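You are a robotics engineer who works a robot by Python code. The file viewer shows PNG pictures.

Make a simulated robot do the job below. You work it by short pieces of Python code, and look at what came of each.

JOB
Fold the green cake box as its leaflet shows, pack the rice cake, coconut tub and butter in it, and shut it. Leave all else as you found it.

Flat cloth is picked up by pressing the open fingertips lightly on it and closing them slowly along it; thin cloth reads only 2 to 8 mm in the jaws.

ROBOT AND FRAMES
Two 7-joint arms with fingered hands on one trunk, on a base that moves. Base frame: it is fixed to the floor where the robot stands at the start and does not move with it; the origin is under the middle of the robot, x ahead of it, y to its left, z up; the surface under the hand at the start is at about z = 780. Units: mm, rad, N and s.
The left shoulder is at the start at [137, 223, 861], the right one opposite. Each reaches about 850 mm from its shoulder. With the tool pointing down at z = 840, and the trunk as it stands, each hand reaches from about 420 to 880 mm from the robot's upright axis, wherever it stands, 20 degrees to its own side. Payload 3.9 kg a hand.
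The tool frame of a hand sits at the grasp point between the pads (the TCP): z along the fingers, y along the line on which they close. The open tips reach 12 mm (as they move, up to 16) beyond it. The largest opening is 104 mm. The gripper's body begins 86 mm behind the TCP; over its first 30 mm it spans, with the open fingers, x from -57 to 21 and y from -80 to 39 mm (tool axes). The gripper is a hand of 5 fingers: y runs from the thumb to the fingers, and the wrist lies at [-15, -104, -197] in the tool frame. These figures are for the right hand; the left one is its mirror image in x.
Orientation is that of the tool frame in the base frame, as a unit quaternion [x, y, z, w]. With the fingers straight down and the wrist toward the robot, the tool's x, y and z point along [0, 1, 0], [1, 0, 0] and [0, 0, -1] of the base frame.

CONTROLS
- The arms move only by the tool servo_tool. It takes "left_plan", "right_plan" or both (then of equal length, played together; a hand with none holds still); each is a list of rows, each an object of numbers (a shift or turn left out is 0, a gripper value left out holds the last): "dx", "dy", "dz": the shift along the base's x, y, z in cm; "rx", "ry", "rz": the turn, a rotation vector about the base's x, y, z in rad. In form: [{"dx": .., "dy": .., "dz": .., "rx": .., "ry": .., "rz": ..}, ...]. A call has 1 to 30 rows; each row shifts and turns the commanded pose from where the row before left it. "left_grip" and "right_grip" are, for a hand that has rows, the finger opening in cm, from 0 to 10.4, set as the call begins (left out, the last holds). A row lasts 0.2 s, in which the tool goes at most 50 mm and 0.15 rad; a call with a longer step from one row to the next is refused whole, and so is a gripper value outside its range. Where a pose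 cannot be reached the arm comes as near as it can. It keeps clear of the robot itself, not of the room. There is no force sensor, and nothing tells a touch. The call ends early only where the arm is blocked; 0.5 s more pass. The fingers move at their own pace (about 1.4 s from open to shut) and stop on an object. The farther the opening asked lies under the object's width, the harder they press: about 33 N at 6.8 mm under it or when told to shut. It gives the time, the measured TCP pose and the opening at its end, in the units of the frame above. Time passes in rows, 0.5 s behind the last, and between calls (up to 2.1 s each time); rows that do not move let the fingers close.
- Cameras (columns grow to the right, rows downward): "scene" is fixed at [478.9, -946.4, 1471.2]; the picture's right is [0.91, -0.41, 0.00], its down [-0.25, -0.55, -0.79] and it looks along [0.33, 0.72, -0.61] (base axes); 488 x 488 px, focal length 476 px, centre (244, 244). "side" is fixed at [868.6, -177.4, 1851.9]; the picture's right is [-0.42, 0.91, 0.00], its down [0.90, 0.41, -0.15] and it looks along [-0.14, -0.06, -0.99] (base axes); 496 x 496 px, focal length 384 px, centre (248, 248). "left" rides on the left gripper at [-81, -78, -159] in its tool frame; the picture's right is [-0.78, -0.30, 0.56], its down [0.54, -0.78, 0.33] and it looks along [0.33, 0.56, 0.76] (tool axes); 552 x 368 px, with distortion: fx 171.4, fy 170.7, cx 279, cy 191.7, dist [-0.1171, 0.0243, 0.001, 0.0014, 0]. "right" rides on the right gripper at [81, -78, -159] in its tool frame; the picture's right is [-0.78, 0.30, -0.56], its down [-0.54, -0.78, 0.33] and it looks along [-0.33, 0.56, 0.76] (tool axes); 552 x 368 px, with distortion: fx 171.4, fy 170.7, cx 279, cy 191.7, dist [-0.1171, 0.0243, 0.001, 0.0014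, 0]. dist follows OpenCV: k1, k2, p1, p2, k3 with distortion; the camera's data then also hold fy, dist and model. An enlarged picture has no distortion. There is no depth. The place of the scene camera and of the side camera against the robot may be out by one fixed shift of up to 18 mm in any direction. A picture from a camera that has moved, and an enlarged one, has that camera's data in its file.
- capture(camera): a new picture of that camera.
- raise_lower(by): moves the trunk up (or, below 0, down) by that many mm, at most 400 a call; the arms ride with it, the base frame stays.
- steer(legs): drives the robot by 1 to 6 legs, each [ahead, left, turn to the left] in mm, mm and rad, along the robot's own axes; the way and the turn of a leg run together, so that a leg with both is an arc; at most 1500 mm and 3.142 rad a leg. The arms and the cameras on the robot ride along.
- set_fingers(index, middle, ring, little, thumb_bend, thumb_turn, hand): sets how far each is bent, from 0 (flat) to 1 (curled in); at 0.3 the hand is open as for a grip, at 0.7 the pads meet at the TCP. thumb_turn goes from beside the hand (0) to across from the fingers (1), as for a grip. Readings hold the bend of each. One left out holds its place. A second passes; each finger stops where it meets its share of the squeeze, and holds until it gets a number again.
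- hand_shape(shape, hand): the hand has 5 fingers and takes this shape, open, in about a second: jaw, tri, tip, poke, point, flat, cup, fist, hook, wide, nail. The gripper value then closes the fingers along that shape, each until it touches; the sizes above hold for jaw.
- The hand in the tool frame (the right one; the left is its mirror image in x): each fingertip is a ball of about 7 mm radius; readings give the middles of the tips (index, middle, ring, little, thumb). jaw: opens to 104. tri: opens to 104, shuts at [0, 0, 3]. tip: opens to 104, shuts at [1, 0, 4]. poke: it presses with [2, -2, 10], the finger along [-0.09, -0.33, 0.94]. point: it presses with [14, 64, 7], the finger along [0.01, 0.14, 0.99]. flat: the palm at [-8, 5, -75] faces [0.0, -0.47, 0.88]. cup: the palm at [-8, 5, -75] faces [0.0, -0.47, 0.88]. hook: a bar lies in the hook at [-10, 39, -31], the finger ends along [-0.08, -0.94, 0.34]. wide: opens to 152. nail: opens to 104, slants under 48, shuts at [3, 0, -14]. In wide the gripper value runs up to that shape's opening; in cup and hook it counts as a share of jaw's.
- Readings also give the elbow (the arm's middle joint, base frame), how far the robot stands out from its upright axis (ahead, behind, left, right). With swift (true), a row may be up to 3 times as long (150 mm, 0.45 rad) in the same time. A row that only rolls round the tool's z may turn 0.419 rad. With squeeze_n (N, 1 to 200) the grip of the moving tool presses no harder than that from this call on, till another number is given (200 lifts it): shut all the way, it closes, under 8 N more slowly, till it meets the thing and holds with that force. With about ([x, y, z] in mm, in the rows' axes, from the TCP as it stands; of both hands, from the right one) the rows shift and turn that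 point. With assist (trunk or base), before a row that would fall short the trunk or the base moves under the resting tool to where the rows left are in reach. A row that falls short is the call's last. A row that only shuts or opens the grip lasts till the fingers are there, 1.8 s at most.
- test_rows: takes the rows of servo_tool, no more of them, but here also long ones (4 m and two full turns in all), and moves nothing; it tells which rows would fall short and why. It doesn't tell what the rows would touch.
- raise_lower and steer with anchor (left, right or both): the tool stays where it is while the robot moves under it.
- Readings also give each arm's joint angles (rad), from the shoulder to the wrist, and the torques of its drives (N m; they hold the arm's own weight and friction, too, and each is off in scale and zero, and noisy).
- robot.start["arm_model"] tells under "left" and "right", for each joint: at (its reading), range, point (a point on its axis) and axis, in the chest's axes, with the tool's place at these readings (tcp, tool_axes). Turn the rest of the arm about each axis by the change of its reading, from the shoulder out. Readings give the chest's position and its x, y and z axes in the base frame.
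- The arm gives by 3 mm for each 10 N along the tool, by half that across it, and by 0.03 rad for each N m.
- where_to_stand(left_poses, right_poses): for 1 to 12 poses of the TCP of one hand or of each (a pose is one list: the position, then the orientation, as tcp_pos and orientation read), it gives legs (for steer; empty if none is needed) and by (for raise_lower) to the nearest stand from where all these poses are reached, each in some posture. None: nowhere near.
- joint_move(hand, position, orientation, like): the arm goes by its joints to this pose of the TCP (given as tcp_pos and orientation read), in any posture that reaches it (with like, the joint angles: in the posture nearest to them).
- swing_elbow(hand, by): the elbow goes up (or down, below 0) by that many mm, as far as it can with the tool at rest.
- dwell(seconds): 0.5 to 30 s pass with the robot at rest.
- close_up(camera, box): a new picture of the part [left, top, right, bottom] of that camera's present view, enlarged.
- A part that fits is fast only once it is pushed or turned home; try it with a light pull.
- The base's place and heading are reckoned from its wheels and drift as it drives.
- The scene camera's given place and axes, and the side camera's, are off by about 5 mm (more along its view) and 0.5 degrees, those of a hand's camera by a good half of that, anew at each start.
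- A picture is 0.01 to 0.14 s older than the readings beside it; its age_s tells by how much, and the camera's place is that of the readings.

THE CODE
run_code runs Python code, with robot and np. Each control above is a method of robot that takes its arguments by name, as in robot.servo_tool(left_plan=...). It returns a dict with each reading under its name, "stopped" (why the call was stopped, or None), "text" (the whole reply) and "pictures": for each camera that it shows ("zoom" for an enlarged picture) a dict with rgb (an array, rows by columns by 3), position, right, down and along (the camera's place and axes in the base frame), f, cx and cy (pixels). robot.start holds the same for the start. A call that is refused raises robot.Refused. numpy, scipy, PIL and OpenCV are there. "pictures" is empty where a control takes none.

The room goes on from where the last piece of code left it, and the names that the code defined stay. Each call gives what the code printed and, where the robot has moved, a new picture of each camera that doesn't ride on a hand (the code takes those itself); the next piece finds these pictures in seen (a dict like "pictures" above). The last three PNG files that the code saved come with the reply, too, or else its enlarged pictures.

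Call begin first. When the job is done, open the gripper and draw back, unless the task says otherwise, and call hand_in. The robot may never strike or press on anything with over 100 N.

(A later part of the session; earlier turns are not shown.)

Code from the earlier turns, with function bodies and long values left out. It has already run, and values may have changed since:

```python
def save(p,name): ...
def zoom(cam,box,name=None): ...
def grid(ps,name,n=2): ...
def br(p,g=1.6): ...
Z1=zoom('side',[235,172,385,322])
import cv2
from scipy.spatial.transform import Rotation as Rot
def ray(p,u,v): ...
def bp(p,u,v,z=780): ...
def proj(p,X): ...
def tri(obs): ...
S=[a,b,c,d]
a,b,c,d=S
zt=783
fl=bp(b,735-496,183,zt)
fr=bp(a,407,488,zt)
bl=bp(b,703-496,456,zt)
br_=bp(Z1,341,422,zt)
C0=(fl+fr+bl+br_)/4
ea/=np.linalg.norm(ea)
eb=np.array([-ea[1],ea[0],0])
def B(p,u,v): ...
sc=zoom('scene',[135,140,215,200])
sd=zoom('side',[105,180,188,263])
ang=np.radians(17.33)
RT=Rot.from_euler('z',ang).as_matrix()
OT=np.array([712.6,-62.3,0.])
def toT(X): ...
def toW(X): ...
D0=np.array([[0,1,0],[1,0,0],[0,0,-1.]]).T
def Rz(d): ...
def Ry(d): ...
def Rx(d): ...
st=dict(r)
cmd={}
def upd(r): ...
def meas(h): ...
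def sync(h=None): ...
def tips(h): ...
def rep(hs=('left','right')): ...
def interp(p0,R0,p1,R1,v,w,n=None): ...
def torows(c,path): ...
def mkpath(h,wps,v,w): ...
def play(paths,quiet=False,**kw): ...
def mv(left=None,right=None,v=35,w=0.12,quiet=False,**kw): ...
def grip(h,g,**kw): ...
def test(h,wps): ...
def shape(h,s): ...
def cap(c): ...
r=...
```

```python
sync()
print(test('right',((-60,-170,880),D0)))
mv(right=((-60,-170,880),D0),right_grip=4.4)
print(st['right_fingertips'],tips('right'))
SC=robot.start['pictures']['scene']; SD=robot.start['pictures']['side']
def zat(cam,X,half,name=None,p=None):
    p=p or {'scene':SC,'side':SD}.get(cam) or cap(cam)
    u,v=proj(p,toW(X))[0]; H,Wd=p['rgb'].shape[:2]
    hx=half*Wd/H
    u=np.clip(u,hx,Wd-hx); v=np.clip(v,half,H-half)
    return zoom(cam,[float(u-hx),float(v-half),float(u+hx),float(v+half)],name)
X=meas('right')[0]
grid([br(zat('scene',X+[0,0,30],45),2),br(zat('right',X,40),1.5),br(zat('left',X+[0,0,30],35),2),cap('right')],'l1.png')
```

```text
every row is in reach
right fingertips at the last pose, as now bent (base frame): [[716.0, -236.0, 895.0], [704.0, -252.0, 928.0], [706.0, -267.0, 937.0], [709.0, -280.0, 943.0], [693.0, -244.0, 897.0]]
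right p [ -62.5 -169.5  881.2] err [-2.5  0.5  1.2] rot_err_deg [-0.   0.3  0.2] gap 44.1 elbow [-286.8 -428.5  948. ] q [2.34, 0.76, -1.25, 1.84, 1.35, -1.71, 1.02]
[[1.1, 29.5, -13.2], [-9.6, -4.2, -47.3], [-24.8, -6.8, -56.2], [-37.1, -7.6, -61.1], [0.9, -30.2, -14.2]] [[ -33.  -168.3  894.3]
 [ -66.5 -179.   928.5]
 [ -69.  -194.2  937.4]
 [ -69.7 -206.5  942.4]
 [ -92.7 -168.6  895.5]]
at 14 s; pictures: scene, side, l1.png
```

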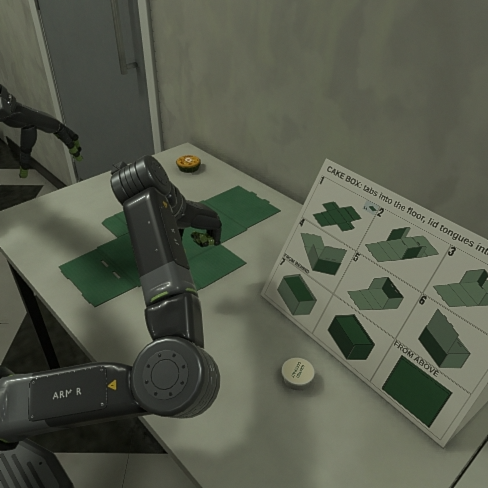

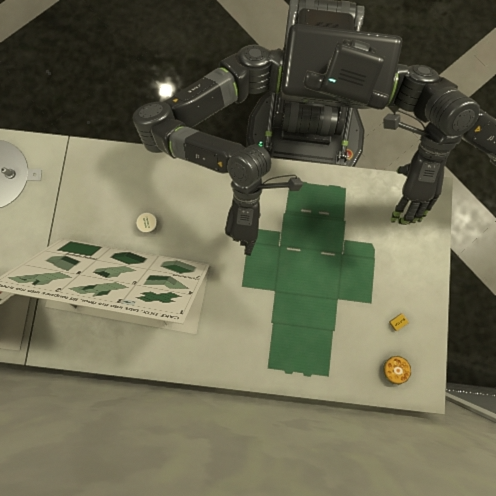

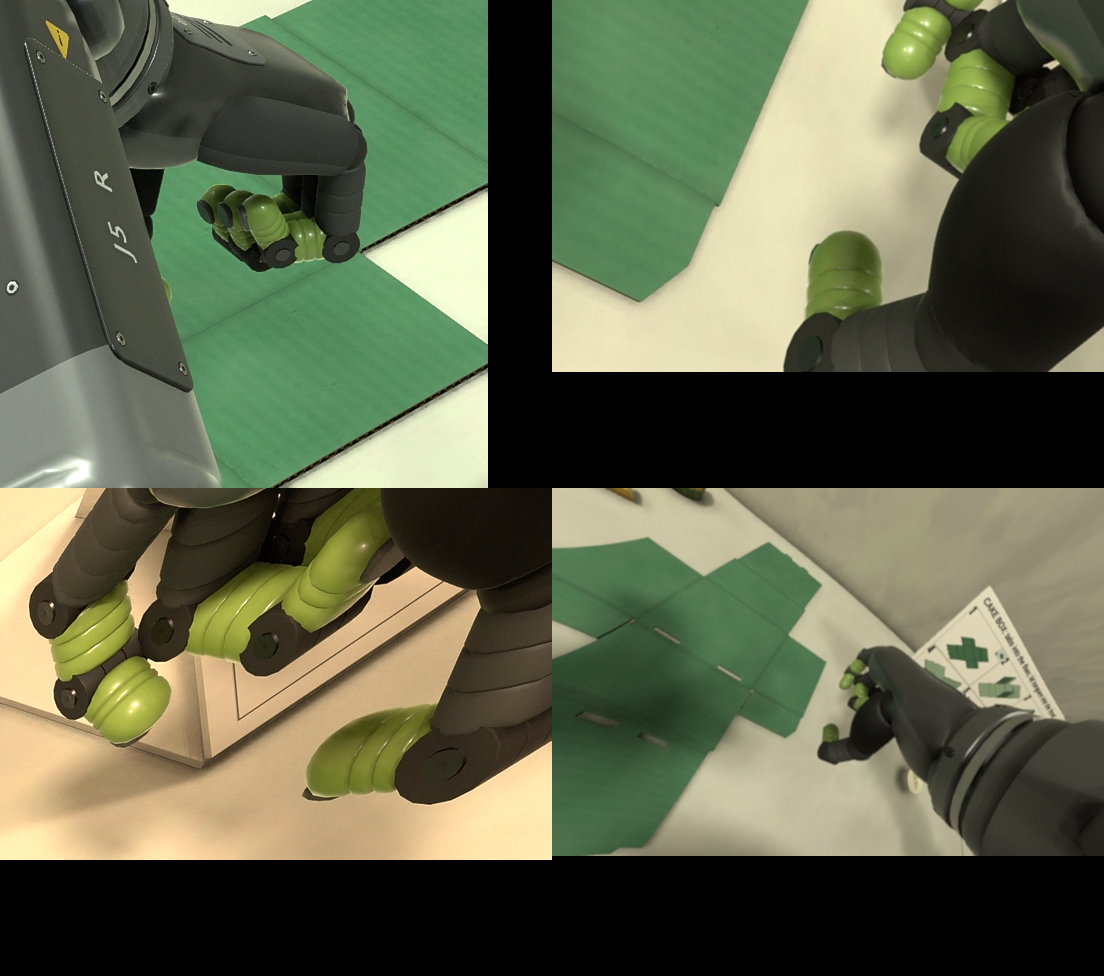

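```python
from scipy.optimize import least_squares
from scipy.ndimage import map_coordinates, gaussian_filter
def mir(P): return [(a,-b) for a,b in P]
PAN={'floor':[(-65,-89),(65,-89),(65,89),(-65,89)],
 'sL':[(-62.5,89),(64.7,89),(64.7,181.2),(-62.5,181.2)],
 'eL':[(-62.5,91.5),(-62.5,179),(-87,179),(-104,169),(-104,91.5)],
 'fw':[(-65,-89),(-65,89),(-159,89),(-159,-89)],
 'top':[(-159,-85),(-159,85),(-166,85),(-166,-85)],
 'in':[(-166,-85),(-166,85),(-256.2,82),(-256.2,66),(-259.4,64),(-259.4,33),(-256.2,31),(-256.2,-31),(-259.4,-33),(-259.4,-64),(-256.2,-66),(-256.2,-82)],
 'bw':[(65,-87.5),(65,87.5),(151,87.5),(151,-87.5)],
 'lid':[(151,-83),(151,83),(272,83),(272,38),(279,34.7),(279,16.5),(272,13),(272,-13),(279,-16.5),(279,-34.7),(272,-38),(272,-83)]}
PAN['sR']=mir(PAN['sL']); PAN['eR']=mir(PAN['eL'])
HOLES={'floor':[[(-61.3,30),(-56.2,30),(-56.2,67),(-61.3,67)]],'in':[[(-177.2,11),(-171.7,11),(-171.7,39.5),(-177.2,39.5)]]}
for k in HOLES: HOLES[k].append(mir(HOLES[k][0]))
views=[]
def addview(c):
    p=cap(c); P=np.array([[a,b,783] for k in PAN for a,b in PAN[k]]); uv=proj(p,toW(P))
    lo=np.maximum(uv.min(0)-8,0); hi=np.minimum(uv.max(0)+8,[p['rgb'].shape[1],p['rgb'].shape[0]])
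    if c in('left','right'): z=p
    else: z=zoom(c,[float(x) for x in (*lo,*hi)])
    z=dict(z); z['cam']=c; views.append(z); return z
mv(right=((-150,-250,960),Rz(0)@D0),left=((-150,250,960),D0))
for c in ['left','right','side']: addview(c)
mv(right=((-40,-240,940),Rz(20)@D0),left=((-40,240,940),Rz(-20)@D0))
for c in ['left','right']: addview(c)
mv(right=((-60,-220,930),Rz(60)@D0),left=((-60,220,930),Rz(-60)@D0))
for c in ['left','right']: addview(c)
grid([v for v in views if v['cam']!='side'],'l1.png')
```

```text
left p [-152.4  250.2  961. ] err [-2.4  0.2  1. ] rot_err_deg [0.  0.2 0.3] gap 103.6 elbow [-351.8  485.1  973.3] q [2.56, 0.95, -1.15, 1.9, 1.6, -1.89, 0.94]
right p [-151.7 -248.7  961. ] err [-1.7  1.3  1. ] rot_err_deg [0.  0.2 0.2] gap 44.1 elbow [-352.  -479.1  964.8] q [2.53, 0.97, -1.13, 1.9, 1.59, -1.9, 0.91]
left p [-41.2 240.9 939.4] err [-1.2  0.9 -0.6] rot_err_deg [-0.4 -0.  -0.1] gap 103.6 elbow [-308.7  460.1  952.9] q [2.39, 0.84, -1.18, 1.55, 1.56, -1.62, 0.4]
right p [ -39.7 -240.6  939.4] err [ 0.3 -0.6 -0.6] rot_err_deg [ 0.1 -0.4  0.1] gap 44.1 elbow [-308.6 -453.5  947.1] q [2.38, 0.85, -1.14, 1.56, 1.54, -1.64, 0.38]
left p [-62.5 221.1 929.8] err [-2.5  1.1 -0.2] rot_err_deg [-0.   0.   0.1] gap 103.6 elbow [-293.4  451.4  932.4] q [2.29, 0.8, -1.06, 1.42, 1.88, -1.65, -0.26]
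right p [ -60.2 -219.7  930.4] err [-0.2  0.3  0.4] rot_err_deg [ 0.4 -0.  -0.1] gap 44.1 elbow [-294.  -443.   929.8] q [2.27, 0.81, -1.03, 1.41, 1.87, -1.67, -0.28]
at 20 s; pictures: scene, side, l1.png
```

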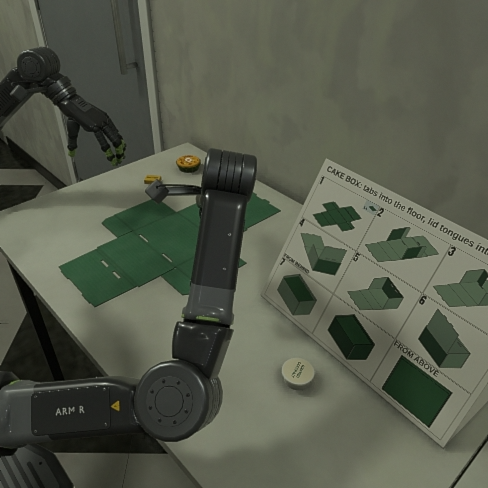

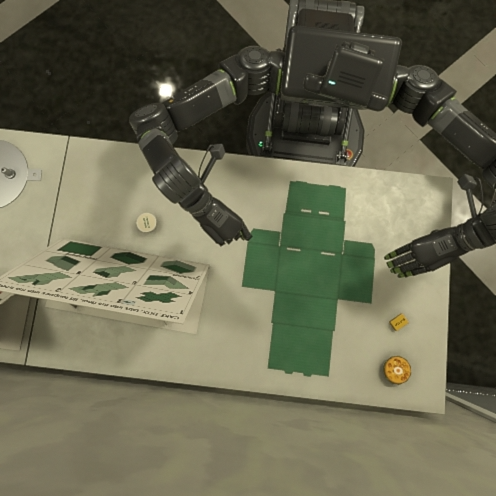

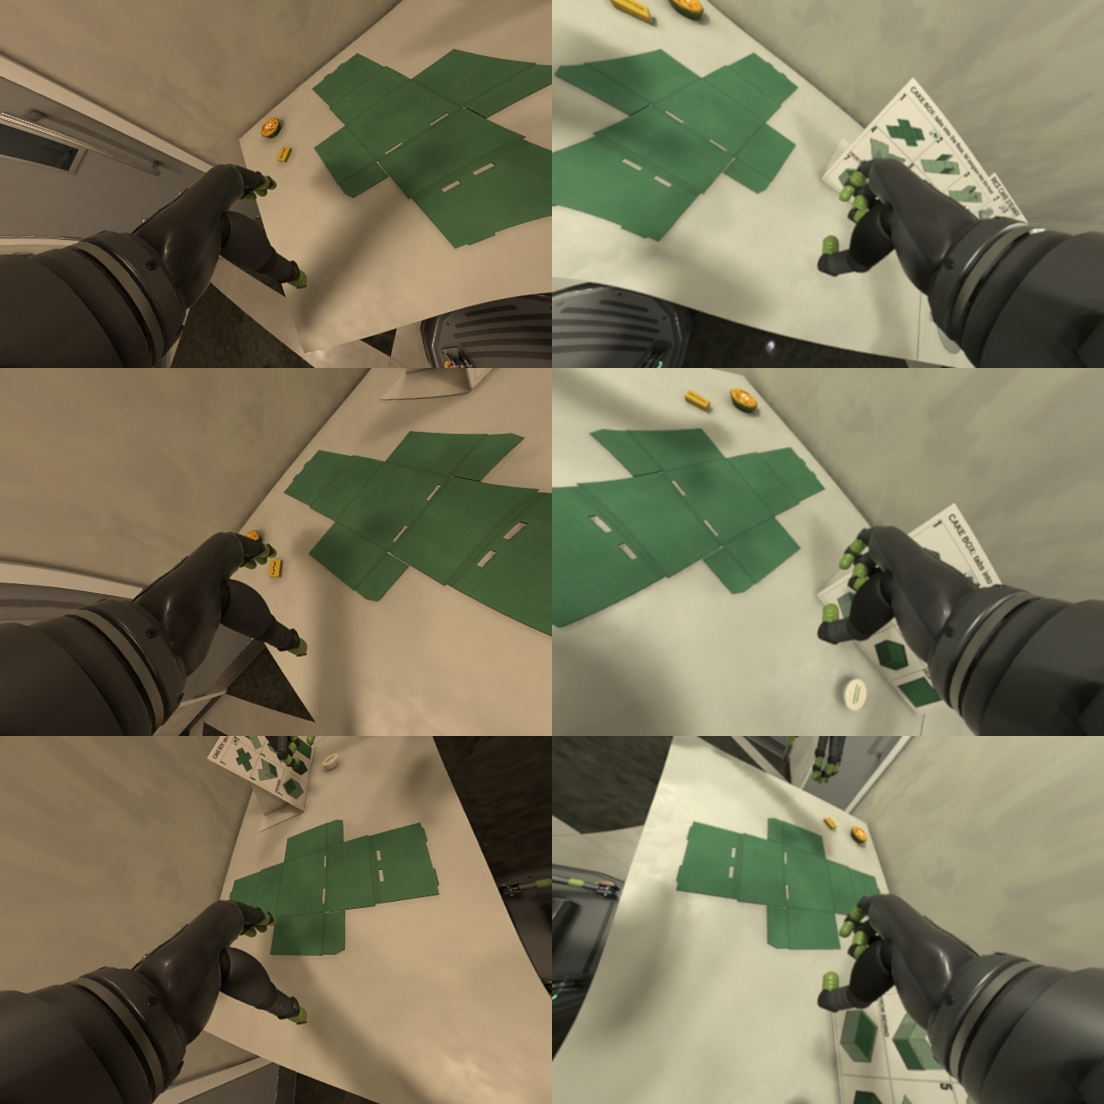

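```python
half=[(-256.2,0),(-256.2,31),None,(-259.4,33),(-259.4,64),None,(-256.2,66),(-256.2,82),(-166,85),None,(-159,89),(-106,89),None,(-104,94),(-104,169),(-87,179),(-62.5,179),None,(-62.5,181.2),(64.7,181.2),(64.7,90),None,(66,87.5),(151,87.5),None,(151,83),(272,83),(272,38),None,(272,13),(272,0)]
OP=[];ON=[]
for s in(1,-1):
    for p,q in zip(half[:-1],half[1:]):
        if p is None or q is None: continue
        p=np.array(p)*[1,s]; q=np.array(q)*[1,s]; L=np.linalg.norm(q-p); t=(q-p)/L; n=np.array([-t[1],t[0]])*s
        for u in np.arange(5,L-4,7): OP.append(p+t*u); ON.append(n)
OP=np.array(OP);ON=np.array(ON)
CAL={c:np.zeros(6) for c in ['left','right','side','scene']}
def corr(p,cam,x=None):
    x=CAL[cam] if x is None else x
    M=np.stack([p['right'],p['down'],p['along']],1)
    U,_,Vt=np.linalg.svd(M); M=U@Vt
    q=dict(p); q['position']=np.array(p['position'])+M@x[:3]
    M2=M@Rot.from_rotvec(x[3:]/1000).as_matrix(); q['right'],q['down'],q['along']=M2.T
    return q
def green(p,s=0.7):
    im=gaussian_filter(p['rgb'].astype(float),(s,s,0)); return (im[...,1]-im[...,0])/(im.sum(2)+30)
def lum(p,s=0.6): return gaussian_filter(p['rgb'].astype(float)[...,0],s)
def blankpts(x,P):
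    c,s=np.cos(x[3]/1000),np.sin(x[3]/1000); P=P*(1+x[4]/1000)
    return toW(np.stack([x[0]+c*P[:,0]-s*P[:,1],x[1]+s*P[:,0]+c*P[:,1],np.full(len(P),783+x[2])],1))
def findedges(v,bx,rng):
    q=corr(v,v['cam']); uv=proj(q,blankpts(bx,OP)); uv2=proj(q,blankpts(bx,OP+ON)); ut=proj(q,blankpts(bx,OP+ON[:,::-1]*[1,-1]))-uv
    n=ut[:,::-1]*[1,-1]; n/=np.linalg.norm(n,axis=1)[:,None]; n*=np.sign(((uv2-uv)*n).sum(1))[:,None]
    g=green(v); L=lum(v); H,Wd=g.shape; out=[]
    ts=np.arange(-rng,rng+.01,.25)
    for i in range(len(OP)):
        xy=uv[i]+ts[:,None]*n[i]
        if xy.min()<2 or xy[:,0].max()>Wd-3 or xy[:,1].max()>H-3: continue
        pr=map_coordinates(g,[xy[:,1]-.5,xy[:,0]-.5],order=1); lr=map_coordinates(L,[xy[:,1]-.5,xy[:,0]-.5],order=1)
        d=np.gradient(lr); k=d.argmax()
        if k<6 or k>len(ts)-7: continue
        if pr[max(0,k-12):k].max()-pr[min(len(ts)-1,k+8)]<0.06 or lr[min(len(ts)-1,k+8)]<lr[max(0,k-8)]*1.6: continue
        # silhouette: top edge if the side face is hidden, else bottom edge
        Xc=toT(q['position'])[:2]-OP[i]
        out.append((i,*xy[k],*n[i],3.0 if Xc@ON[i]>0 else 0.))
    return np.array(out)
v0=dict(robot.start['pictures']['scene']); v0['cam']='scene'; views.append(v0)
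v0=zoom('scene',[50,170,290,320]); v0=dict(v0); v0['cam']='scene'; views.append(v0)
for k in('left','right'):
    pass
cams=['left','right','side','scene']; bx=np.zeros(5)
for it,rng in enumerate([14,10,6,4,3]):
    E=[findedges(v,bx,rng*(2 if v['f']>800 else 1)) for v in views]
    def res(x,pr=False):
        out=[]
        for v,e in zip(views,E):
            if len(e)==0: continue
            k=cams.index(v['cam']); q=corr(v,v['cam'],x[5+6*k:11+6*k]); X=blankpts(x[:5],OP[e[:,0].astype(int)]); X[:,2]-=e[:,5]
            r=((proj(q,X)-e[:,1:3])*e[:,3:5]).sum(1); out.append(r*0.25)
            if pr: print(v['cam'],len(r),np.round(np.median(abs(r)),2))
        for k in range(4): out.append(x[5+6*k:11+6*k]/(np.array([2,2,2,4,4,4.]) if k<2 else np.array([14,14,14,9,9,9.])))
        return np.concatenate(out)
    x=least_squares(res,np.concatenate([bx]+[CAL[c] for c in cams]),loss='soft_l1',f_scale=0.5 if it>1 else 2).x
    bx=x[:5]
    for k,c in enumerate(cams): CAL[c]=x[5+6*k:11+6*k]
res(x,True); print(bx,CAL)
```

```text
left 190 0.22
right 199 0.29
side 212 0.25
left 181 0.25
right 183 0.34
left 177 0.27
right 181 0.2
scene 211 0.09
scene 146 0.08
[  9.    5.7  -1.9   7.2 -10.6] {'left': array([ 0.2, -1.7,  0.1,  0. ,  1.8, -5.2]), 'right': array([-4. ,  0.3, -5.5, -0.1, -5.4,  0.1]), 'side': array([ 4. ,  9.5, 10.8, -2. ,  1.9, -5.3]), 'scene': array([  8.9,   1.9,  19.7,  -2.9,   1.8, -11.2])}
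at 20 s; pictures: 064_zoom.png
```

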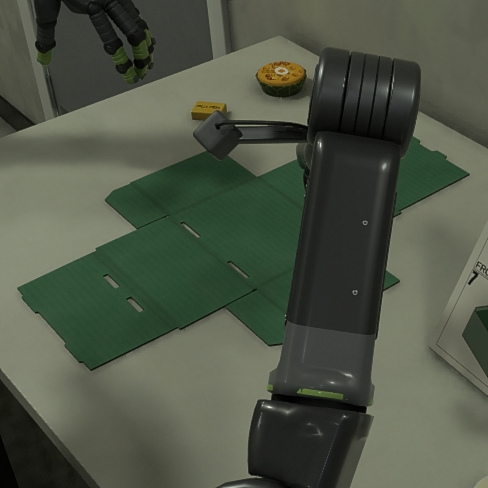

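```python
OT=toW([bx[0],bx[1],0]); ang+=bx[3]/1000; RT=Rot.from_euler('z',ang).as_matrix(); sync()
SCL=1+bx[4]/1000
for k in PAN: PAN[k]=[(a*SCL,b*SCL) for a,b in PAN[k]]
for k in HOLES: HOLES[k]=[[(a*SCL,b*SCL) for a,b in h] for h in HOLES[k]]
OP=OP*SCL
def cap(c): 
    p=corr(robot.capture(camera=c)['pictures'][c],c); p['cam']=c; return p
def zoom(c,box,name=None):
    p=corr(robot.close_up(camera=c,box=[float(b) for b in box])['pictures']['zoom'],c); p['cam']=c
    if name: save(p,name)
    return p
SC=corr(robot.start['pictures']['scene'],'scene'); SD=corr(robot.start['pictures']['side'],'side')
def Rh(yaw=0,pitch=0,roll=0): # pitch>0: fingers side raised ; roll about the horizontal heading
    return Rz(yaw)@Rx(roll)@Ry(-pitch)@D0
print(test('left',((-95,90,880),Rh(-90,25))))
mv(right=((-30,-130,1000),Rh(0,0)),left=((-95,110,900),Rh(-90,25)))
upd(robot.set_fingers(index=1.0,hand='right')); print(st['right_fingertips'],st['right_bend'])
X=meas('right')[0]
p=cap('left'); print(toT(p['position']))
z=zat('left',X+[0,0,30],55,p=p)
def mark(p,Xs,col=(255,0,0),im=None,r=3):
    im=p['rgb'].copy() if im is None else im
    for u,v in proj(p,toW(np.array(Xs))): cv2.circle(im,(int(round(u-.5)),int(round(v-.5))),r,col,-1)
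    return im
grid([p,mark(z,tips('right'),im=br(z))],'l1.png')
```

```text
every row is in reach
left fingertips at the last pose, as now bent (base frame): [[613.0, -51.0, 902.0], [630.0, -47.0, 901.0], [646.0, -41.0, 905.0], [657.0, -26.0, 921.0], [587.0, 52.0, 853.0]]
left p [-93.4 109.4 898.9] err [ 1.6 -0.6 -1.1] rot_err_deg [-0.2  0.1  0.2] gap 103.6 elbow [-277.6  435.5  857.4] q [1.96, 0.74, -0.87, 1.52, 2.2, -1.38, -0.66]
right p [ -30.6 -129.4 1000. ] err [-0.6  0.6  0. ] rot_err_deg [-0.2  0.5  0.2] gap 44.1 elbow [-275.2 -348.7 1024.2] q [2.58, 0.46, -1.29, 1.31, 1.42, -1.78, 0.82]
[[5.5, -4.7, -32.5], [-9.6, -4.2, -47.3], [-24.8, -6.8, -56.2], [-37.1, -7.6, -61.1], [0.9, -30.2, -14.2]] [0.86, 0.93, 0.95, 0.96, 0.4, 1.0]
[-177.3  246.4 1011.7]
at 24 s; pictures: scene, side, l1.png
```

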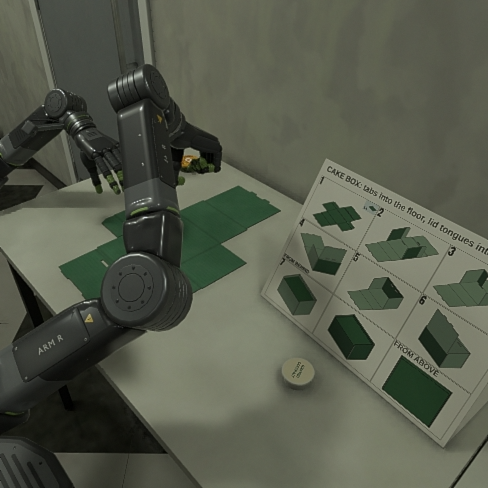

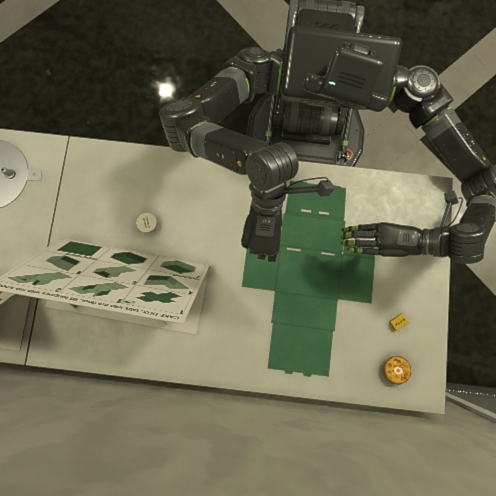

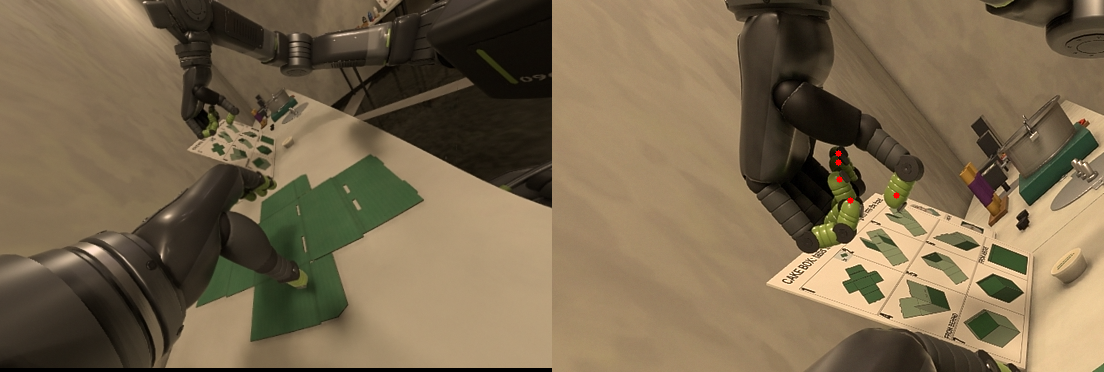

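```python
def rect(p,O,U,V,ur,vr,s=4,gridmm=10,gain=1.6):
    us=np.arange(ur[0],ur[1],1/s); vs=np.arange(vr[0],vr[1],1/s)
    uu,vv=np.meshgrid(us,vs); X=np.asarray(O,float)+uu[...,None]*np.asarray(U,float)+vv[...,None]*np.asarray(V,float)
    uv=proj(p,toW(X.reshape(-1,3))).reshape(*uu.shape,2).astype(np.float32)-.5
    im=cv2.remap(p['rgb'],uv[...,0],uv[...,1],cv2.INTER_CUBIC); im=np.clip(im*float(gain),0,255).astype(np.uint8); ov=im.copy()
    if gridmm:
        for u in range(int(np.ceil(ur[0]/gridmm))*gridmm,int(ur[1]),gridmm):
            x=int((u-ur[0])*s); cv2.line(ov,(x,0),(x,im.shape[0]),(0,255,255),1)
        for v in range(int(np.ceil(vr[0]/gridmm))*gridmm,int(vr[1]),gridmm):
            y=int((v-vr[0])*s); cv2.line(ov,(0,y),(im.shape[1],y),(0,255,255),1)
        im=cv2.addWeighted(im,.75,ov,.25,0)
        st_=gridmm*(1 if gridmm*s>=40 else 2)
        for u in range(int(np.ceil(ur[0]/st_))*st_,int(ur[1]),st_): cv2.putText(im,str(u),(int((u-ur[0])*s)-8,12),0,.38,(255,255,0),1)
        for v in range(int(np.ceil(vr[0]/st_))*st_,int(vr[1]),st_): cv2.putText(im,str(v),(0,int((v-vr[0])*s)+4),0,.38,(255,255,0),1)
    return im
def sideview(s=4,yr=(-90,130),zr=(-110,25),half=45):
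    P,R=meas('right'); z=zat('left',P+R@[0,(yr[0]+yr[1])/2,(zr[0]+zr[1])/2],half)
    return rect(z,P,R[:,1],R[:,2],yr,zr,s,gain=2)
mv(right=((-90,-30,1000),Rh(0,0)),left=((-10,190,900),Rh(-90,25)))
print(toT(cap('left')['position']))
ims=[sideview()]
upd(robot.set_fingers(index=0.0,hand='right')); print(st['right_fingertips'],st['right_bend'])
ims.append(sideview())
grid(ims,'l1.png',1)
```

```text
left p [-10.8 188.9 899.9] err [-0.8 -1.1 -0.1] rot_err_deg [-0.2  0.1  0. ] gap 103.6 elbow [-259.4  402.6  886.4] q [2.06, 0.62, -0.88, 0.96, 2.18, -1.66, -0.98]
right p [-89.8 -30.6 999.6] err [ 0.2 -0.6 -0.4] rot_err_deg [-0.1  0.3  0.3] gap 34.7 elbow [-274.4 -298.  1048.3] q [2.64, 0.29, -1.28, 1.41, 1.48, -1.84, 1.09]
[ -92.2  326.1 1011.7]
[[7.4, 33.2, -13.4], [-9.6, -4.2, -47.3], [-24.8, -6.8, -56.2], [-37.1, -7.6, -61.1], [0.9, -30.2, -14.2]] [0.57, 0.93, 0.95, 0.96, 0.4, 1.0]
at 27 s; pictures: scene, side, l1.png
```

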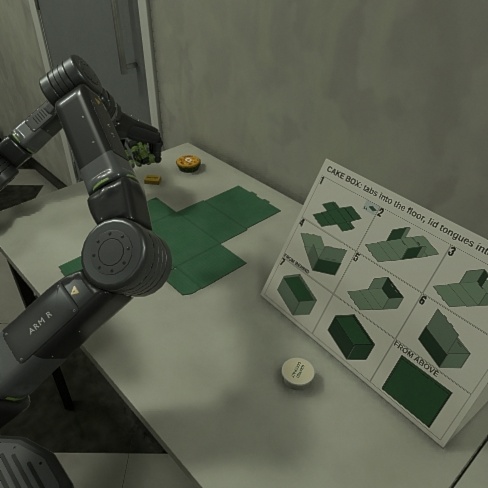

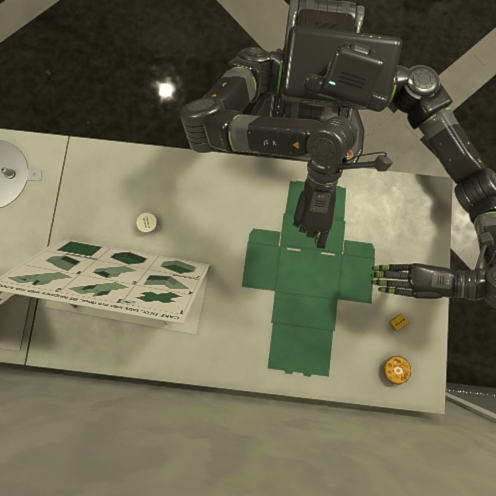

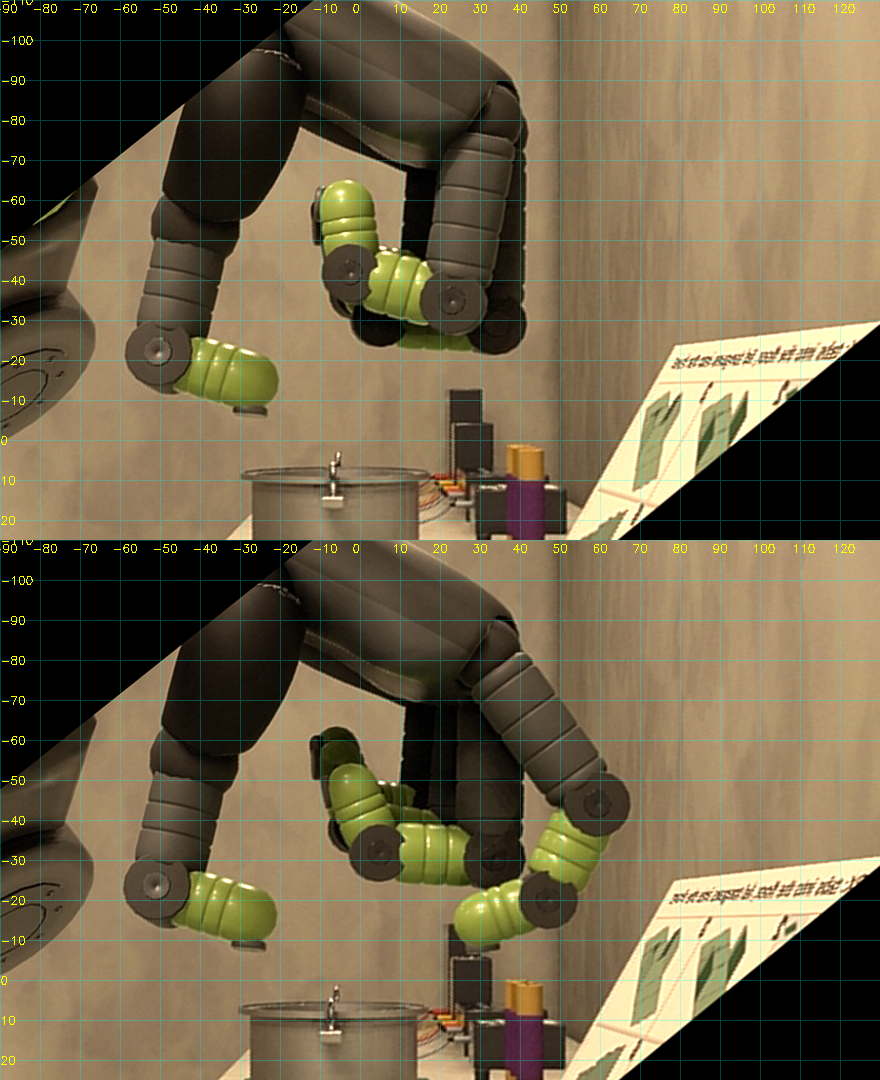

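```python
upd(robot.set_fingers(index=1.0,hand='right'))
mv(right=((-40,-190,900),Rh(60,0)),left=((0,100,880),Rh(-20,0)),left_grip=7.0)
mv(left=((0,50,812),Rh(0,0)))
print(st['left_fingertips'],tips('left'))
for z in np.arange(800,786,-2):
    mv(left=((0,50,z),None),v=6,quiet=True)
    print(z,meas('left')[0],tips('left')[:,2],st['left_joint torques'],st['left_finger_gap'])
```

```text
left p [  1.2  99.4 881.4] err [ 1.2 -0.6  1.4] rot_err_deg [ 0.2 -0.3 -0.1] gap 72.5 elbow [-254.9  377.7  958.8] q [2.38, 0.54, -1.36, 1.48, 1.44, -1.44, 0.63]
right p [ -41.4 -191.4  899.2] err [-1.4 -1.4 -0.8] rot_err_deg [-0.3 -0.1  0.1] gap 34.8 elbow [-284.6 -428.   920.5] q [2.24, 0.74, -1.07, 1.38, 1.81, -1.6, -0.28]
left p [  0.5  50.2 811. ] err [ 0.5  0.2 -1. ] rot_err_deg [ 0.1  0.1 -0.2] gap 72.5 elbow [-231.4  334.8  948.9] q [2.35, 0.4, -1.49, 1.56, 1.24, -1.51, 1.16]
[[-6.1, 42.2, 3.8], [11.1, 42.0, 3.8], [27.0, 43.2, -0.7], [41.3, 43.4, -12.7], [-0.4, -42.2, 2.8]] [[ 42.6  44.  807.1]
 [ 42.5  61.2 807.2]
 [ 43.7  77.1 811.7]
 [ 44.   91.4 823.7]
 [-41.7  50.  808.2]]
800 [  0.7  50.3 799.9] [796.  796.1 800.6 812.6 797.1] [17.22, -0.22, 6.96, -0.93, -0.65, 0.25, 0.09] 72.5
798 [  1.1  50.2 798.2] [794.3 794.4 798.9 810.9 795.4] [16.62, 0.57, 6.87, -0.81, -0.74, 0.33, 0.14] 72.5
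796 [  1.9  50.1 797. ] [793.1 793.2 797.7 809.7 794.2] [16.34, 0.18, 6.82, -0.86, -0.77, 0.37, 0.16] 72.5
794 [  1.6  48.4 795. ] [791.1 791.2 795.7 807.7 792.2] [15.38, -0.23, 6.25, -0.59, -0.48, 0.41, 0.14] 72.5
792 [  1.7  48.4 794.7] [791.  791.1 795.6 807.6 791.8] [13.3, -0.96, 4.88, -0.84, -0.16, 0.09, -0.01] 70.9
790 [  1.5  49.4 793.8] [789.4 790.2 794.5 806.5 791.2] [11.98, -0.07, 3.5, 0.15, 0.18, -0.36, 0.01] 58.3
788 [  2.1  49.4 796.1] [792.4 791.7 796.9 808.9 792.8] [9.97, -0.77, 2.6, -0.28, 0.52, -0.5, -0.12] 62.1
at 38 s; pictures: scene, side
```

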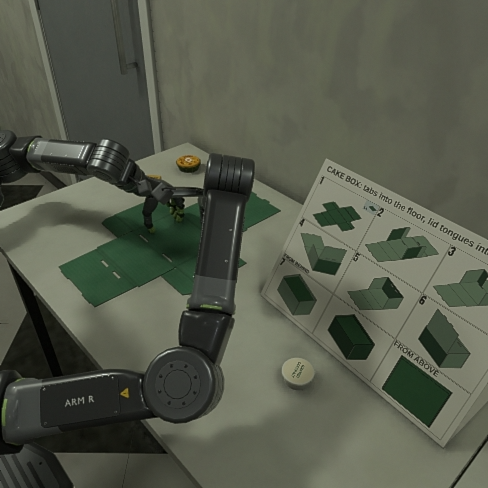

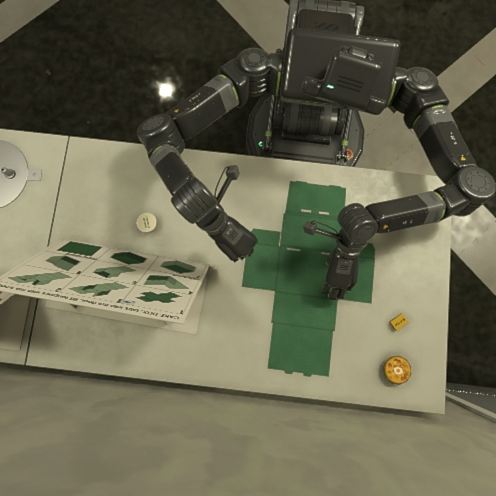

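```python
bx=np.zeros(5)
E=[findedges(v,np.array([0,0,-1.9,0,0]),3*(2 if v['f']>800 else 1)) for v in views]
def res2(x): return np.concatenate([res(x),[(x[2]-0.3)*10]])
x=least_squares(res2,np.concatenate([bx]+[CAL[c] for c in cams]),loss='soft_l1',f_scale=0.5).x
bx=x[:5]
for k,c in enumerate(cams): CAL[c]=x[5+6*k:11+6*k]
res(x,True); print(bx,CAL)
SC=corr(robot.start['pictures']['scene'],'scene'); SD=corr(robot.start['pictures']['side'],'side')
AM=robot.start['arm_model']
def fk(h,q):
    m=AM[h]; R=np.eye(3); t=np.zeros(3); pts=[];axs=[]
    for i in range(7):
        p=R@np.array(m['point'][i])+t; a=R@np.array(m['axis'][i]); pts.append(p); axs.append(a)
        Q=Rot.from_rotvec(a*(q[i]-m['at'][i])).as_matrix(); R=Q@R; t=Q@(t-p)+p
    tcp=R@np.array(m['tcp'])+t; Rt=R@np.array(m['tool_axes']).T
    Cc=np.array(st['chest axes']).T; cp=np.array(st['chest position'])
    f=lambda X: toT(np.array(X)@Cc.T+cp)
    return f(tcp),RT.T@Cc@Rt,f(pts),np.array(axs)@Cc.T@RT
def force(h,tau0,at=None):
    p,R,pts,axs=fk(h,st[h+'_joint angles']); at=p if at is None else at
    J=np.cross(axs,(at-pts)/1000); w=1/np.array([.6,.6,.3,.3,.1,.08,.05])
    return -np.linalg.lstsq(J*w[:,None],(np.array(st[h+'_joint torques'])-tau0)*w,rcond=None)[0]
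print(fk('left',st['left_joint angles'])[0],meas('left')[0])
NAIL={'right':np.array([1,-23,-6.5]),'left':np.array([-1,-23,-6.5])}
def at(X,R,off): return (np.array(X,float)-R@np.array(off,float),R)
R=Rh(88,0)
print(test('right',[at((0,-190,850),R,NAIL['right']),at((0,-190,781),R,NAIL['right'])]))
print(st['right_fingertips'])
```

```text
left 190 0.21
right 198 0.31
side 212 0.25
left 181 0.26
right 182 0.36
left 177 0.25
right 181 0.21
scene 211 0.08
scene 146 0.12
[-0.2 -0.1  0.3  0.1 -1.6] {'left': array([-0.3, -2.4, -0.9,  0.6,  1.8, -5.7]), 'right': array([-3. , -0.2, -6.6,  0.4, -5.7,  0.3]), 'side': array([ 4.1,  9.1, 10.4, -2. ,  2. , -5.5]), 'scene': array([  8.5,   0.4,  20. ,  -2.8,   1.8, -11.3])}
[  0.7  50.7 797.9] [  2.1  49.4 796.1]
every row is in reach
right fingertips at the last pose, as now bent (base frame): [[767.0, -219.0, 832.0], [781.0, -214.0, 821.0], [797.0, -212.0, 830.0], [809.0, -210.0, 836.0], [779.0, -242.0, 789.0]]
[[5.9, -5.3, -58.0], [-9.6, -4.2, -47.3], [-24.8, -6.8, -56.2], [-37.1, -7.6, -61.1], [0.9, -30.2, -14.2]]
at 38 s; pictures: scene, side
```

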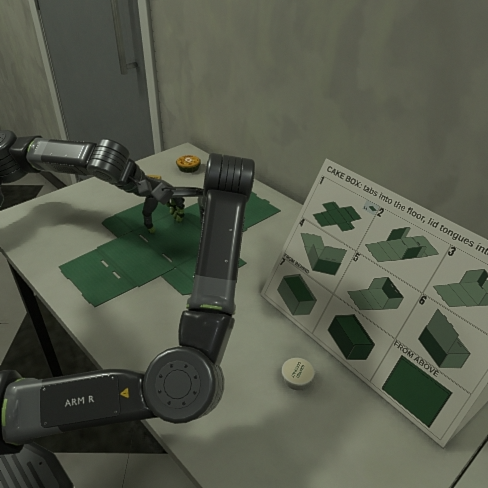

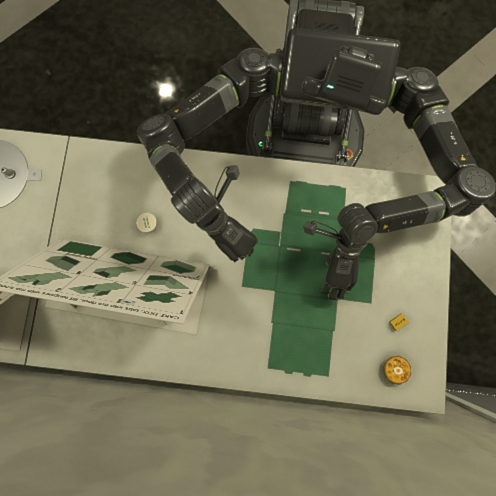

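```python
R=Rh(88,0); N=NAIL['right']
mv(right=at((0,-191,840),R,N))
mv(right=at((0,-191,792),R,N),v=15)
mv(right=at((0,-191,789),R,N),v=15,quiet=True)
tau0=np.array(st['right_joint torques'])
def pt(h,off): 
    p,R=meas(h); return p+R@off
for z in np.arange(787,775,-1.5):
    mv(right=at((0,-191,z),R,N),v=6,quiet=True); F=force('right',tau0,pt('right',N))
    print(z,pt('right',N),tips('right')[4],F,st['right_joint torques'])
    if F[2]>3.5: break
grid([br(zat('right',pt('right',N),31),1.3),br(zat('left',pt('right',N),31),1.5)],'l1.png')
```

```text
right p [   1.1 -167.3  833.8] err [-0.7  0.7  0.3] rot_err_deg [-0.2 -0.1  0.1] gap 34.8 elbow [-242.2 -372.   896.6] q [2.11, 0.52, -1.06, 1.01, 1.88, -1.71, -0.92]
right p [   1.2 -169.   785.7] err [-0.6 -1.   0.2] rot_err_deg [-0.2 -0.1  0.1] gap 34.8 elbow [-247.3 -380.9  863.8] q [2.0, 0.56, -1.05, 1.1, 1.85, -1.64, -0.92]
787.0 [  -0.2 -189.7  786.7] [  -0.3 -196.8  794.4] [-0.4 -0.1  0.4] [16.4, 1.17, 6.35, 2.47, 0.74, 0.32, -0.04]
785.5 [   0.6 -189.2  785.8] [   0.5 -196.3  793.5] [-0.3  0.   0.4] [16.45, 1.2, 6.31, 2.38, 0.75, 0.29, -0.04]
784.0 [  -0.6 -190.4  783.5] [  -0.8 -197.6  791.2] [-0.4  0.   0.1] [16.56, 1.2, 6.42, 2.43, 0.75, 0.31, -0.05]
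782.5 [   0.5 -190.4  782.7] [   0.4 -197.6  790.4] [-0.5 -0.1  0.4] [16.32, 1.22, 6.39, 2.46, 0.72, 0.34, -0.03]
781.0 [  -0.6 -190.7  780.7] [  -0.7 -197.8  788.4] [-0.3  0.1  0.1] [16.63, 1.24, 6.4, 2.5, 0.76, 0.29, -0.06]
779.5 [   1.  -190.1  779.2] [   0.9 -197.3  786.9] [-0.   0.5  0.7] [16.66, 0.94, 6.04, 2.16, 0.66, 0.16, -0.02]
778.0 [   1.  -190.1  779. ] [   0.9 -197.3  786.7] [-0.7 -0.5  3.6] [14.57, 0.94, 5.45, 2.45, 0.52, 0.28, -0.08]
at 45 s; pictures: scene, side, l1.png
```

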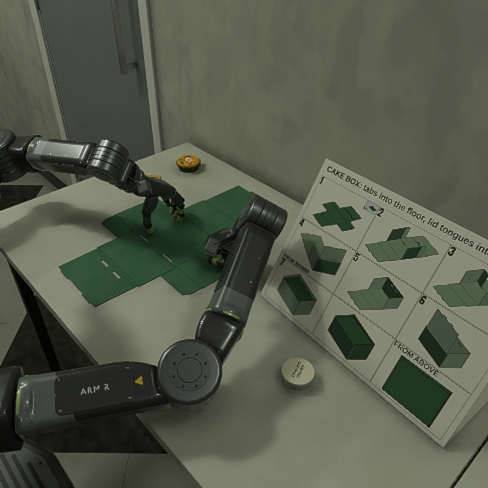

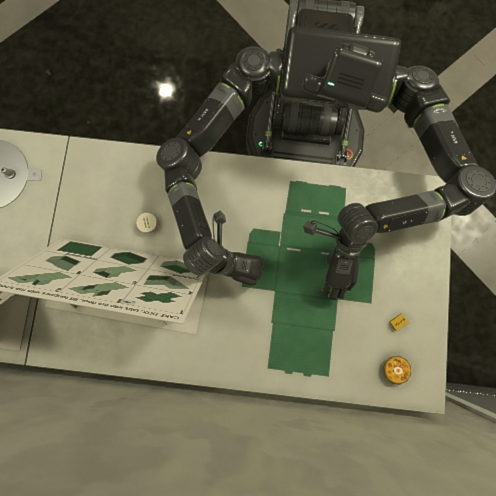

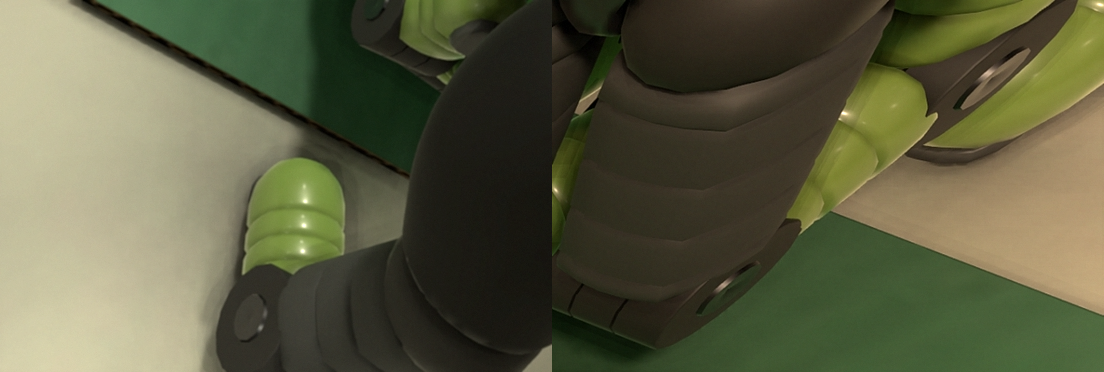

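```python
ims=[]
for b in [-184,-181,-179,-177,-175]:
    mv(right=at((0,b,778),R,N),v=3,quiet=True); F=force('right',tau0,pt('right',N))
    print(b,pt('right',N),tips('right')[4],F,st['right_bend'][4])
    if b>-182: ims.append(br(zat('right',pt('right',N),31),1.3))
    if F[1]<-7: break
grid(ims,'l1.png')
```

```text
-184 [  -1.4 -184.9  778.4] [  -1.3 -191.9  787.3] [-0.4 -1.2  4.3] 0.4
-181 [   0.1 -181.7  780.2] [   0.2 -188.7  789.1] [-0.4 -1.3  4.1] 0.4
-179 [   0.1 -178.8  779.6] [   0.3 -185.9  788.6] [-0.2 -1.3  4.2] 0.4
-177 [   0.4 -177.   780.2] [   0.5 -184.1  789.2] [-0.3 -2.6  4.3] 0.4
-175 [  -0.2 -175.7  780.4] [   0.1 -184.2  789.2] [-0.1 -4.6  4.8] 0.39
at 49 s; pictures: scene, side, l1.png
```

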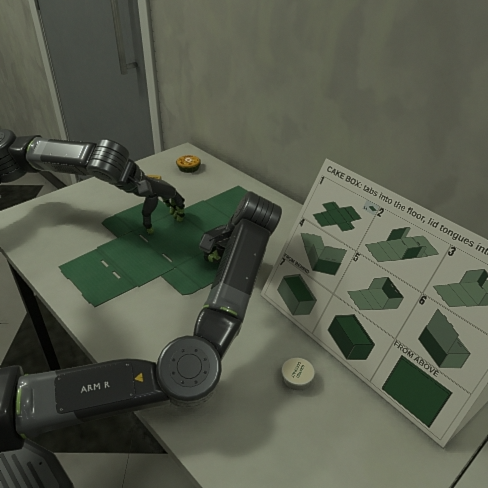

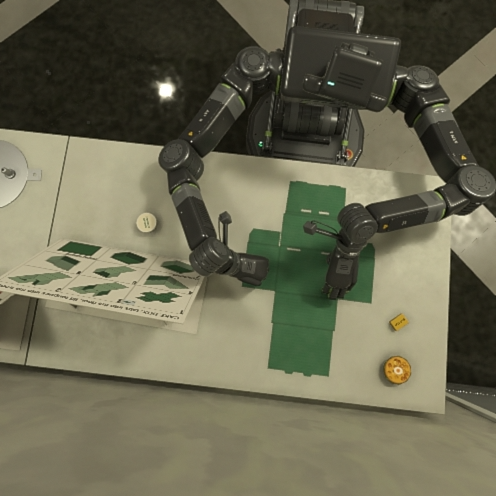

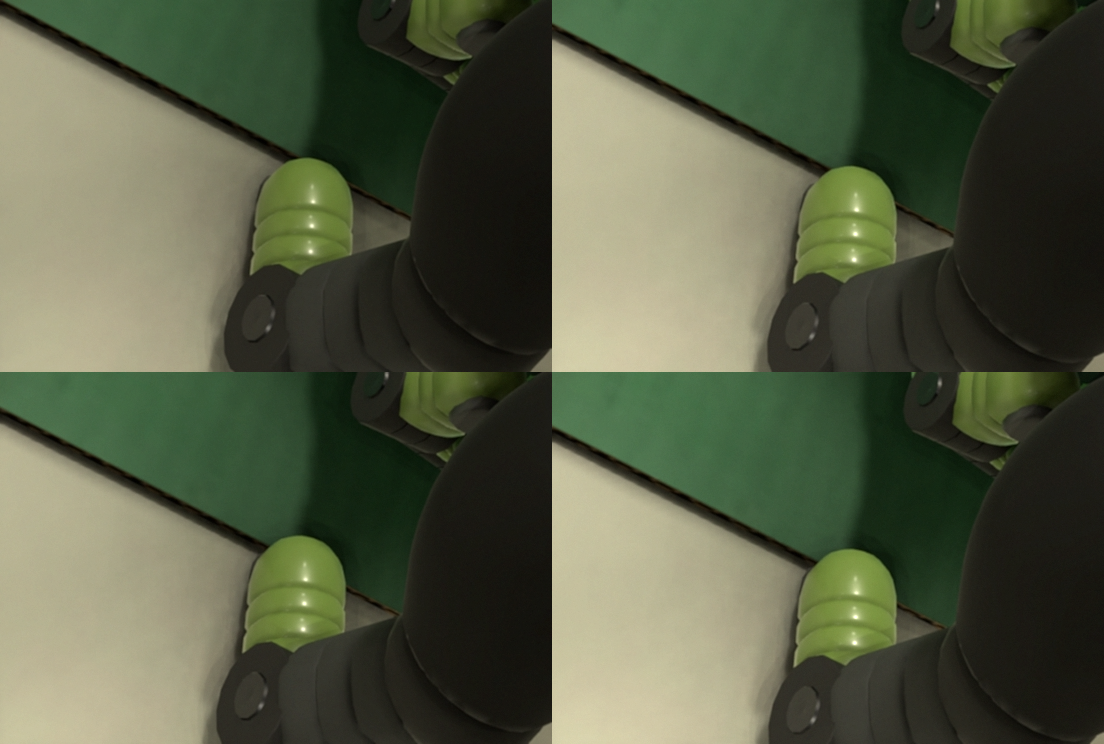

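```python
def arcpt(s,th,r,a=0,hb=88,hz=781): 
    t=np.radians(th); return np.array([a,s*(hb+r*np.cos(t)),hz+r*np.sin(t)])
for th in [2,5,10,15]:
    mv(right=at(arcpt(-1,th,86),R,N),v=3,quiet=True); print(th,pt('right',N),force('right',tau0,pt('right',N)))
grid([br(zat('right',pt('right',N),40),1.3),br(zat('scene',[-40,-130,800],45),1.8)],'l1.png')
```

```text
2 [  -0.5 -175.6  782.7] [ 0.6 -4.3 -0.6]
5 [   1.5 -175.5  786.8] [ 0.2 -4.3 -0.5]
10 [  -0.1 -174.5  794. ] [ 0.  -4.1 -0.8]
15 [   0.7 -172.5  801.6] [-0.4 -4.3 -0.4]
at 52 s; pictures: scene, side, l1.png
```

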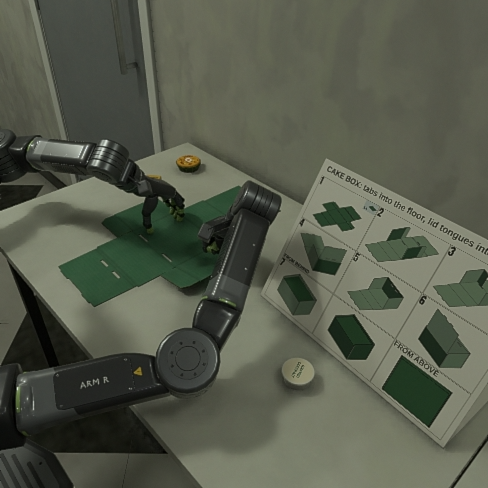

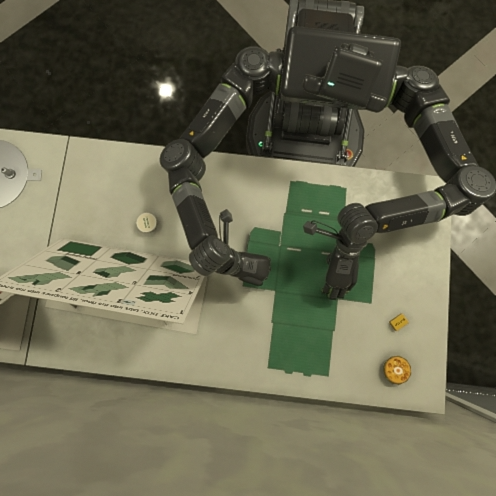

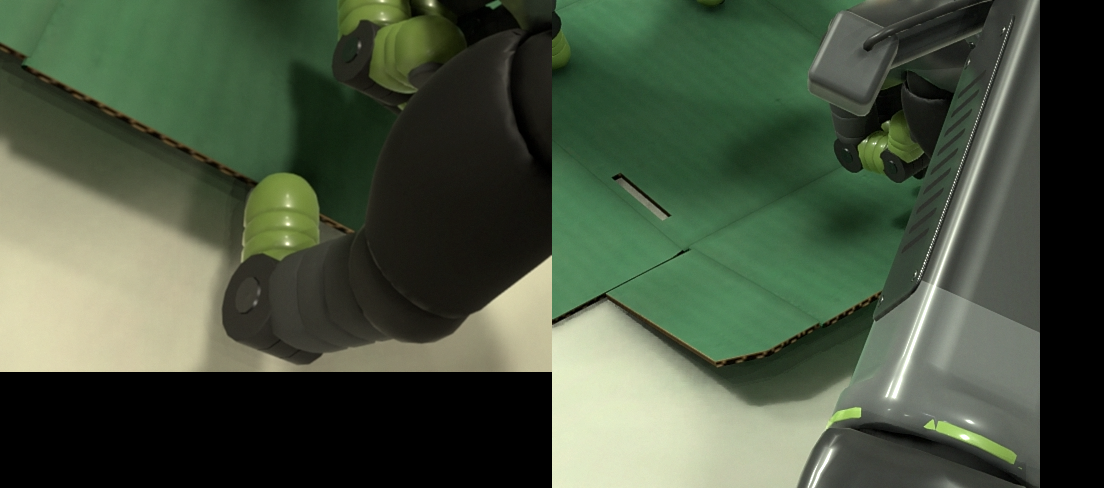

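```python
ZM=782.0
HIN={'sL':('floor',(0,88.05),(1,0)),'sR':('floor',(0,-88.05),(-1,0)),'eL':('sL',(-61.8,0),(0,1)),'eR':('sR',(-61.8,0),(0,1)),
     'fw':('floor',(-64.3,0),(0,1)),'top':('fw',(-157.3,0),(0,1)),'in':('top',(-164.2,0),(0,1)),'bw':('floor',(64.3,0),(0,-1)),'lid':('bw',(149.4,0),(0,-1))}
BOX=dict(a=0,b=0,yaw=0,sL=0,sR=0,eL=0,eR=0,fw=0,top=0,bw=0,lid=0); BOX['in']=0
def pframe(k,B=None):
    B=B or BOX
    if k=='floor': return Rz(B['yaw']),np.array([B['a'],B['b'],ZM])
    par,o,ax=HIN[k]; Rp,tp=pframe(par,B); Q=Rot.from_rotvec(np.array([*ax,0.])*np.radians(B[k])).as_matrix(); o=np.array([*o,0.])
    return Rp@Q,tp+Rp@(o-Q@o)
def ppt(k,P,B=None):
    R,t=pframe(k,B); return np.array(P,float)@R.T+t
def overlay(p,B=None,gain=1.6,keys=None,both=True,al=0.55):
    im=br(p,gain); ov=im.copy()
    for k in keys or PAN:
        for poly in [PAN[k]]+HOLES.get(k,[]):
            for zz,col in ([(1.5,(255,60,60)),(-1.5,(80,120,255))] if both else [(0,(255,60,60))]):
                P=np.array([[a,b,zz] for a,b in poly]); P=np.concatenate([np.linspace(P[i],P[(i+1)%len(P)],12) for i in range(len(P))])
                X=toW(ppt(k,P,B)); dz=(X-p['position'])@p['along']; dn=np.linalg.norm(X-p['position'],axis=1); uv=proj(p,X)
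                ok=dz/dn>0.42
                for i in range(len(uv)-1):
                    if ok[i] and ok[i+1]: cv2.line(ov,tuple(((uv[i]-.5)*16).astype(int)),tuple(((uv[i+1]-.5)*16).astype(int)),col,1,cv2.LINE_AA,4)
    return cv2.addWeighted(im,1-al,ov,al,0)
mv(right=[at(arcpt(-1,th,86),R,N) for th in [20,25,30,35,40]],v=5); print(force('right',tau0,pt('right',N)))
mv(right=[at(arcpt(-1,th,86),R,N) for th in [45,50,55,60]],v=5); print(force('right',tau0,pt('right',N)))
BOX['sR']=57
ims=[overlay(zat('right',[-30,-120,830],90),gain=1.3),overlay(zat('scene',[-40,-130,820],50))]
mv(right=[at(arcpt(-1,60,86)+[0,-25,3],R,N),at(arcpt(-1,60,86)+[0,-70,10],R,N)],v=6)
BOX['sR']=40
ims+=[overlay(zat('right',[-30,-120,830],90),gain=1.3),overlay(zat('scene',[-40,-130,820],50))]
grid(ims,'l1.png')
```

```text
right p [   3.3 -131.2  830.5] err [ 1.5 -0.2  0.7] rot_err_deg [-0.3 -0.2  0.1] gap 35.3 elbow [-234.1 -352.7  891.3] q [2.11, 0.46, -1.06, 1.04, 1.86, -1.67, -0.85]
[-0.1  0.2  0.5]
right p [   1.9 -107.2  849.1] err [0.1 0.9 0.1] rot_err_deg [-0.3 -0.2  0.1] gap 35.3 elbow [-228.4 -333.8  907.5] q [2.16, 0.41, -1.09, 1.0, 1.88, -1.66, -0.83]
[-0.2 -0.1  0.4]
right p [   1.6 -178.8  858.3] err [-0.2 -0.8 -0.7] rot_err_deg [-0.3 -0.2  0.1] gap 35.3 elbow [-244.2 -364.5  910.5] q [2.16, 0.51, -1.04, 0.95, 1.88, -1.76, -0.93]
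at 59 s; pictures: scene, side, l1.png
```

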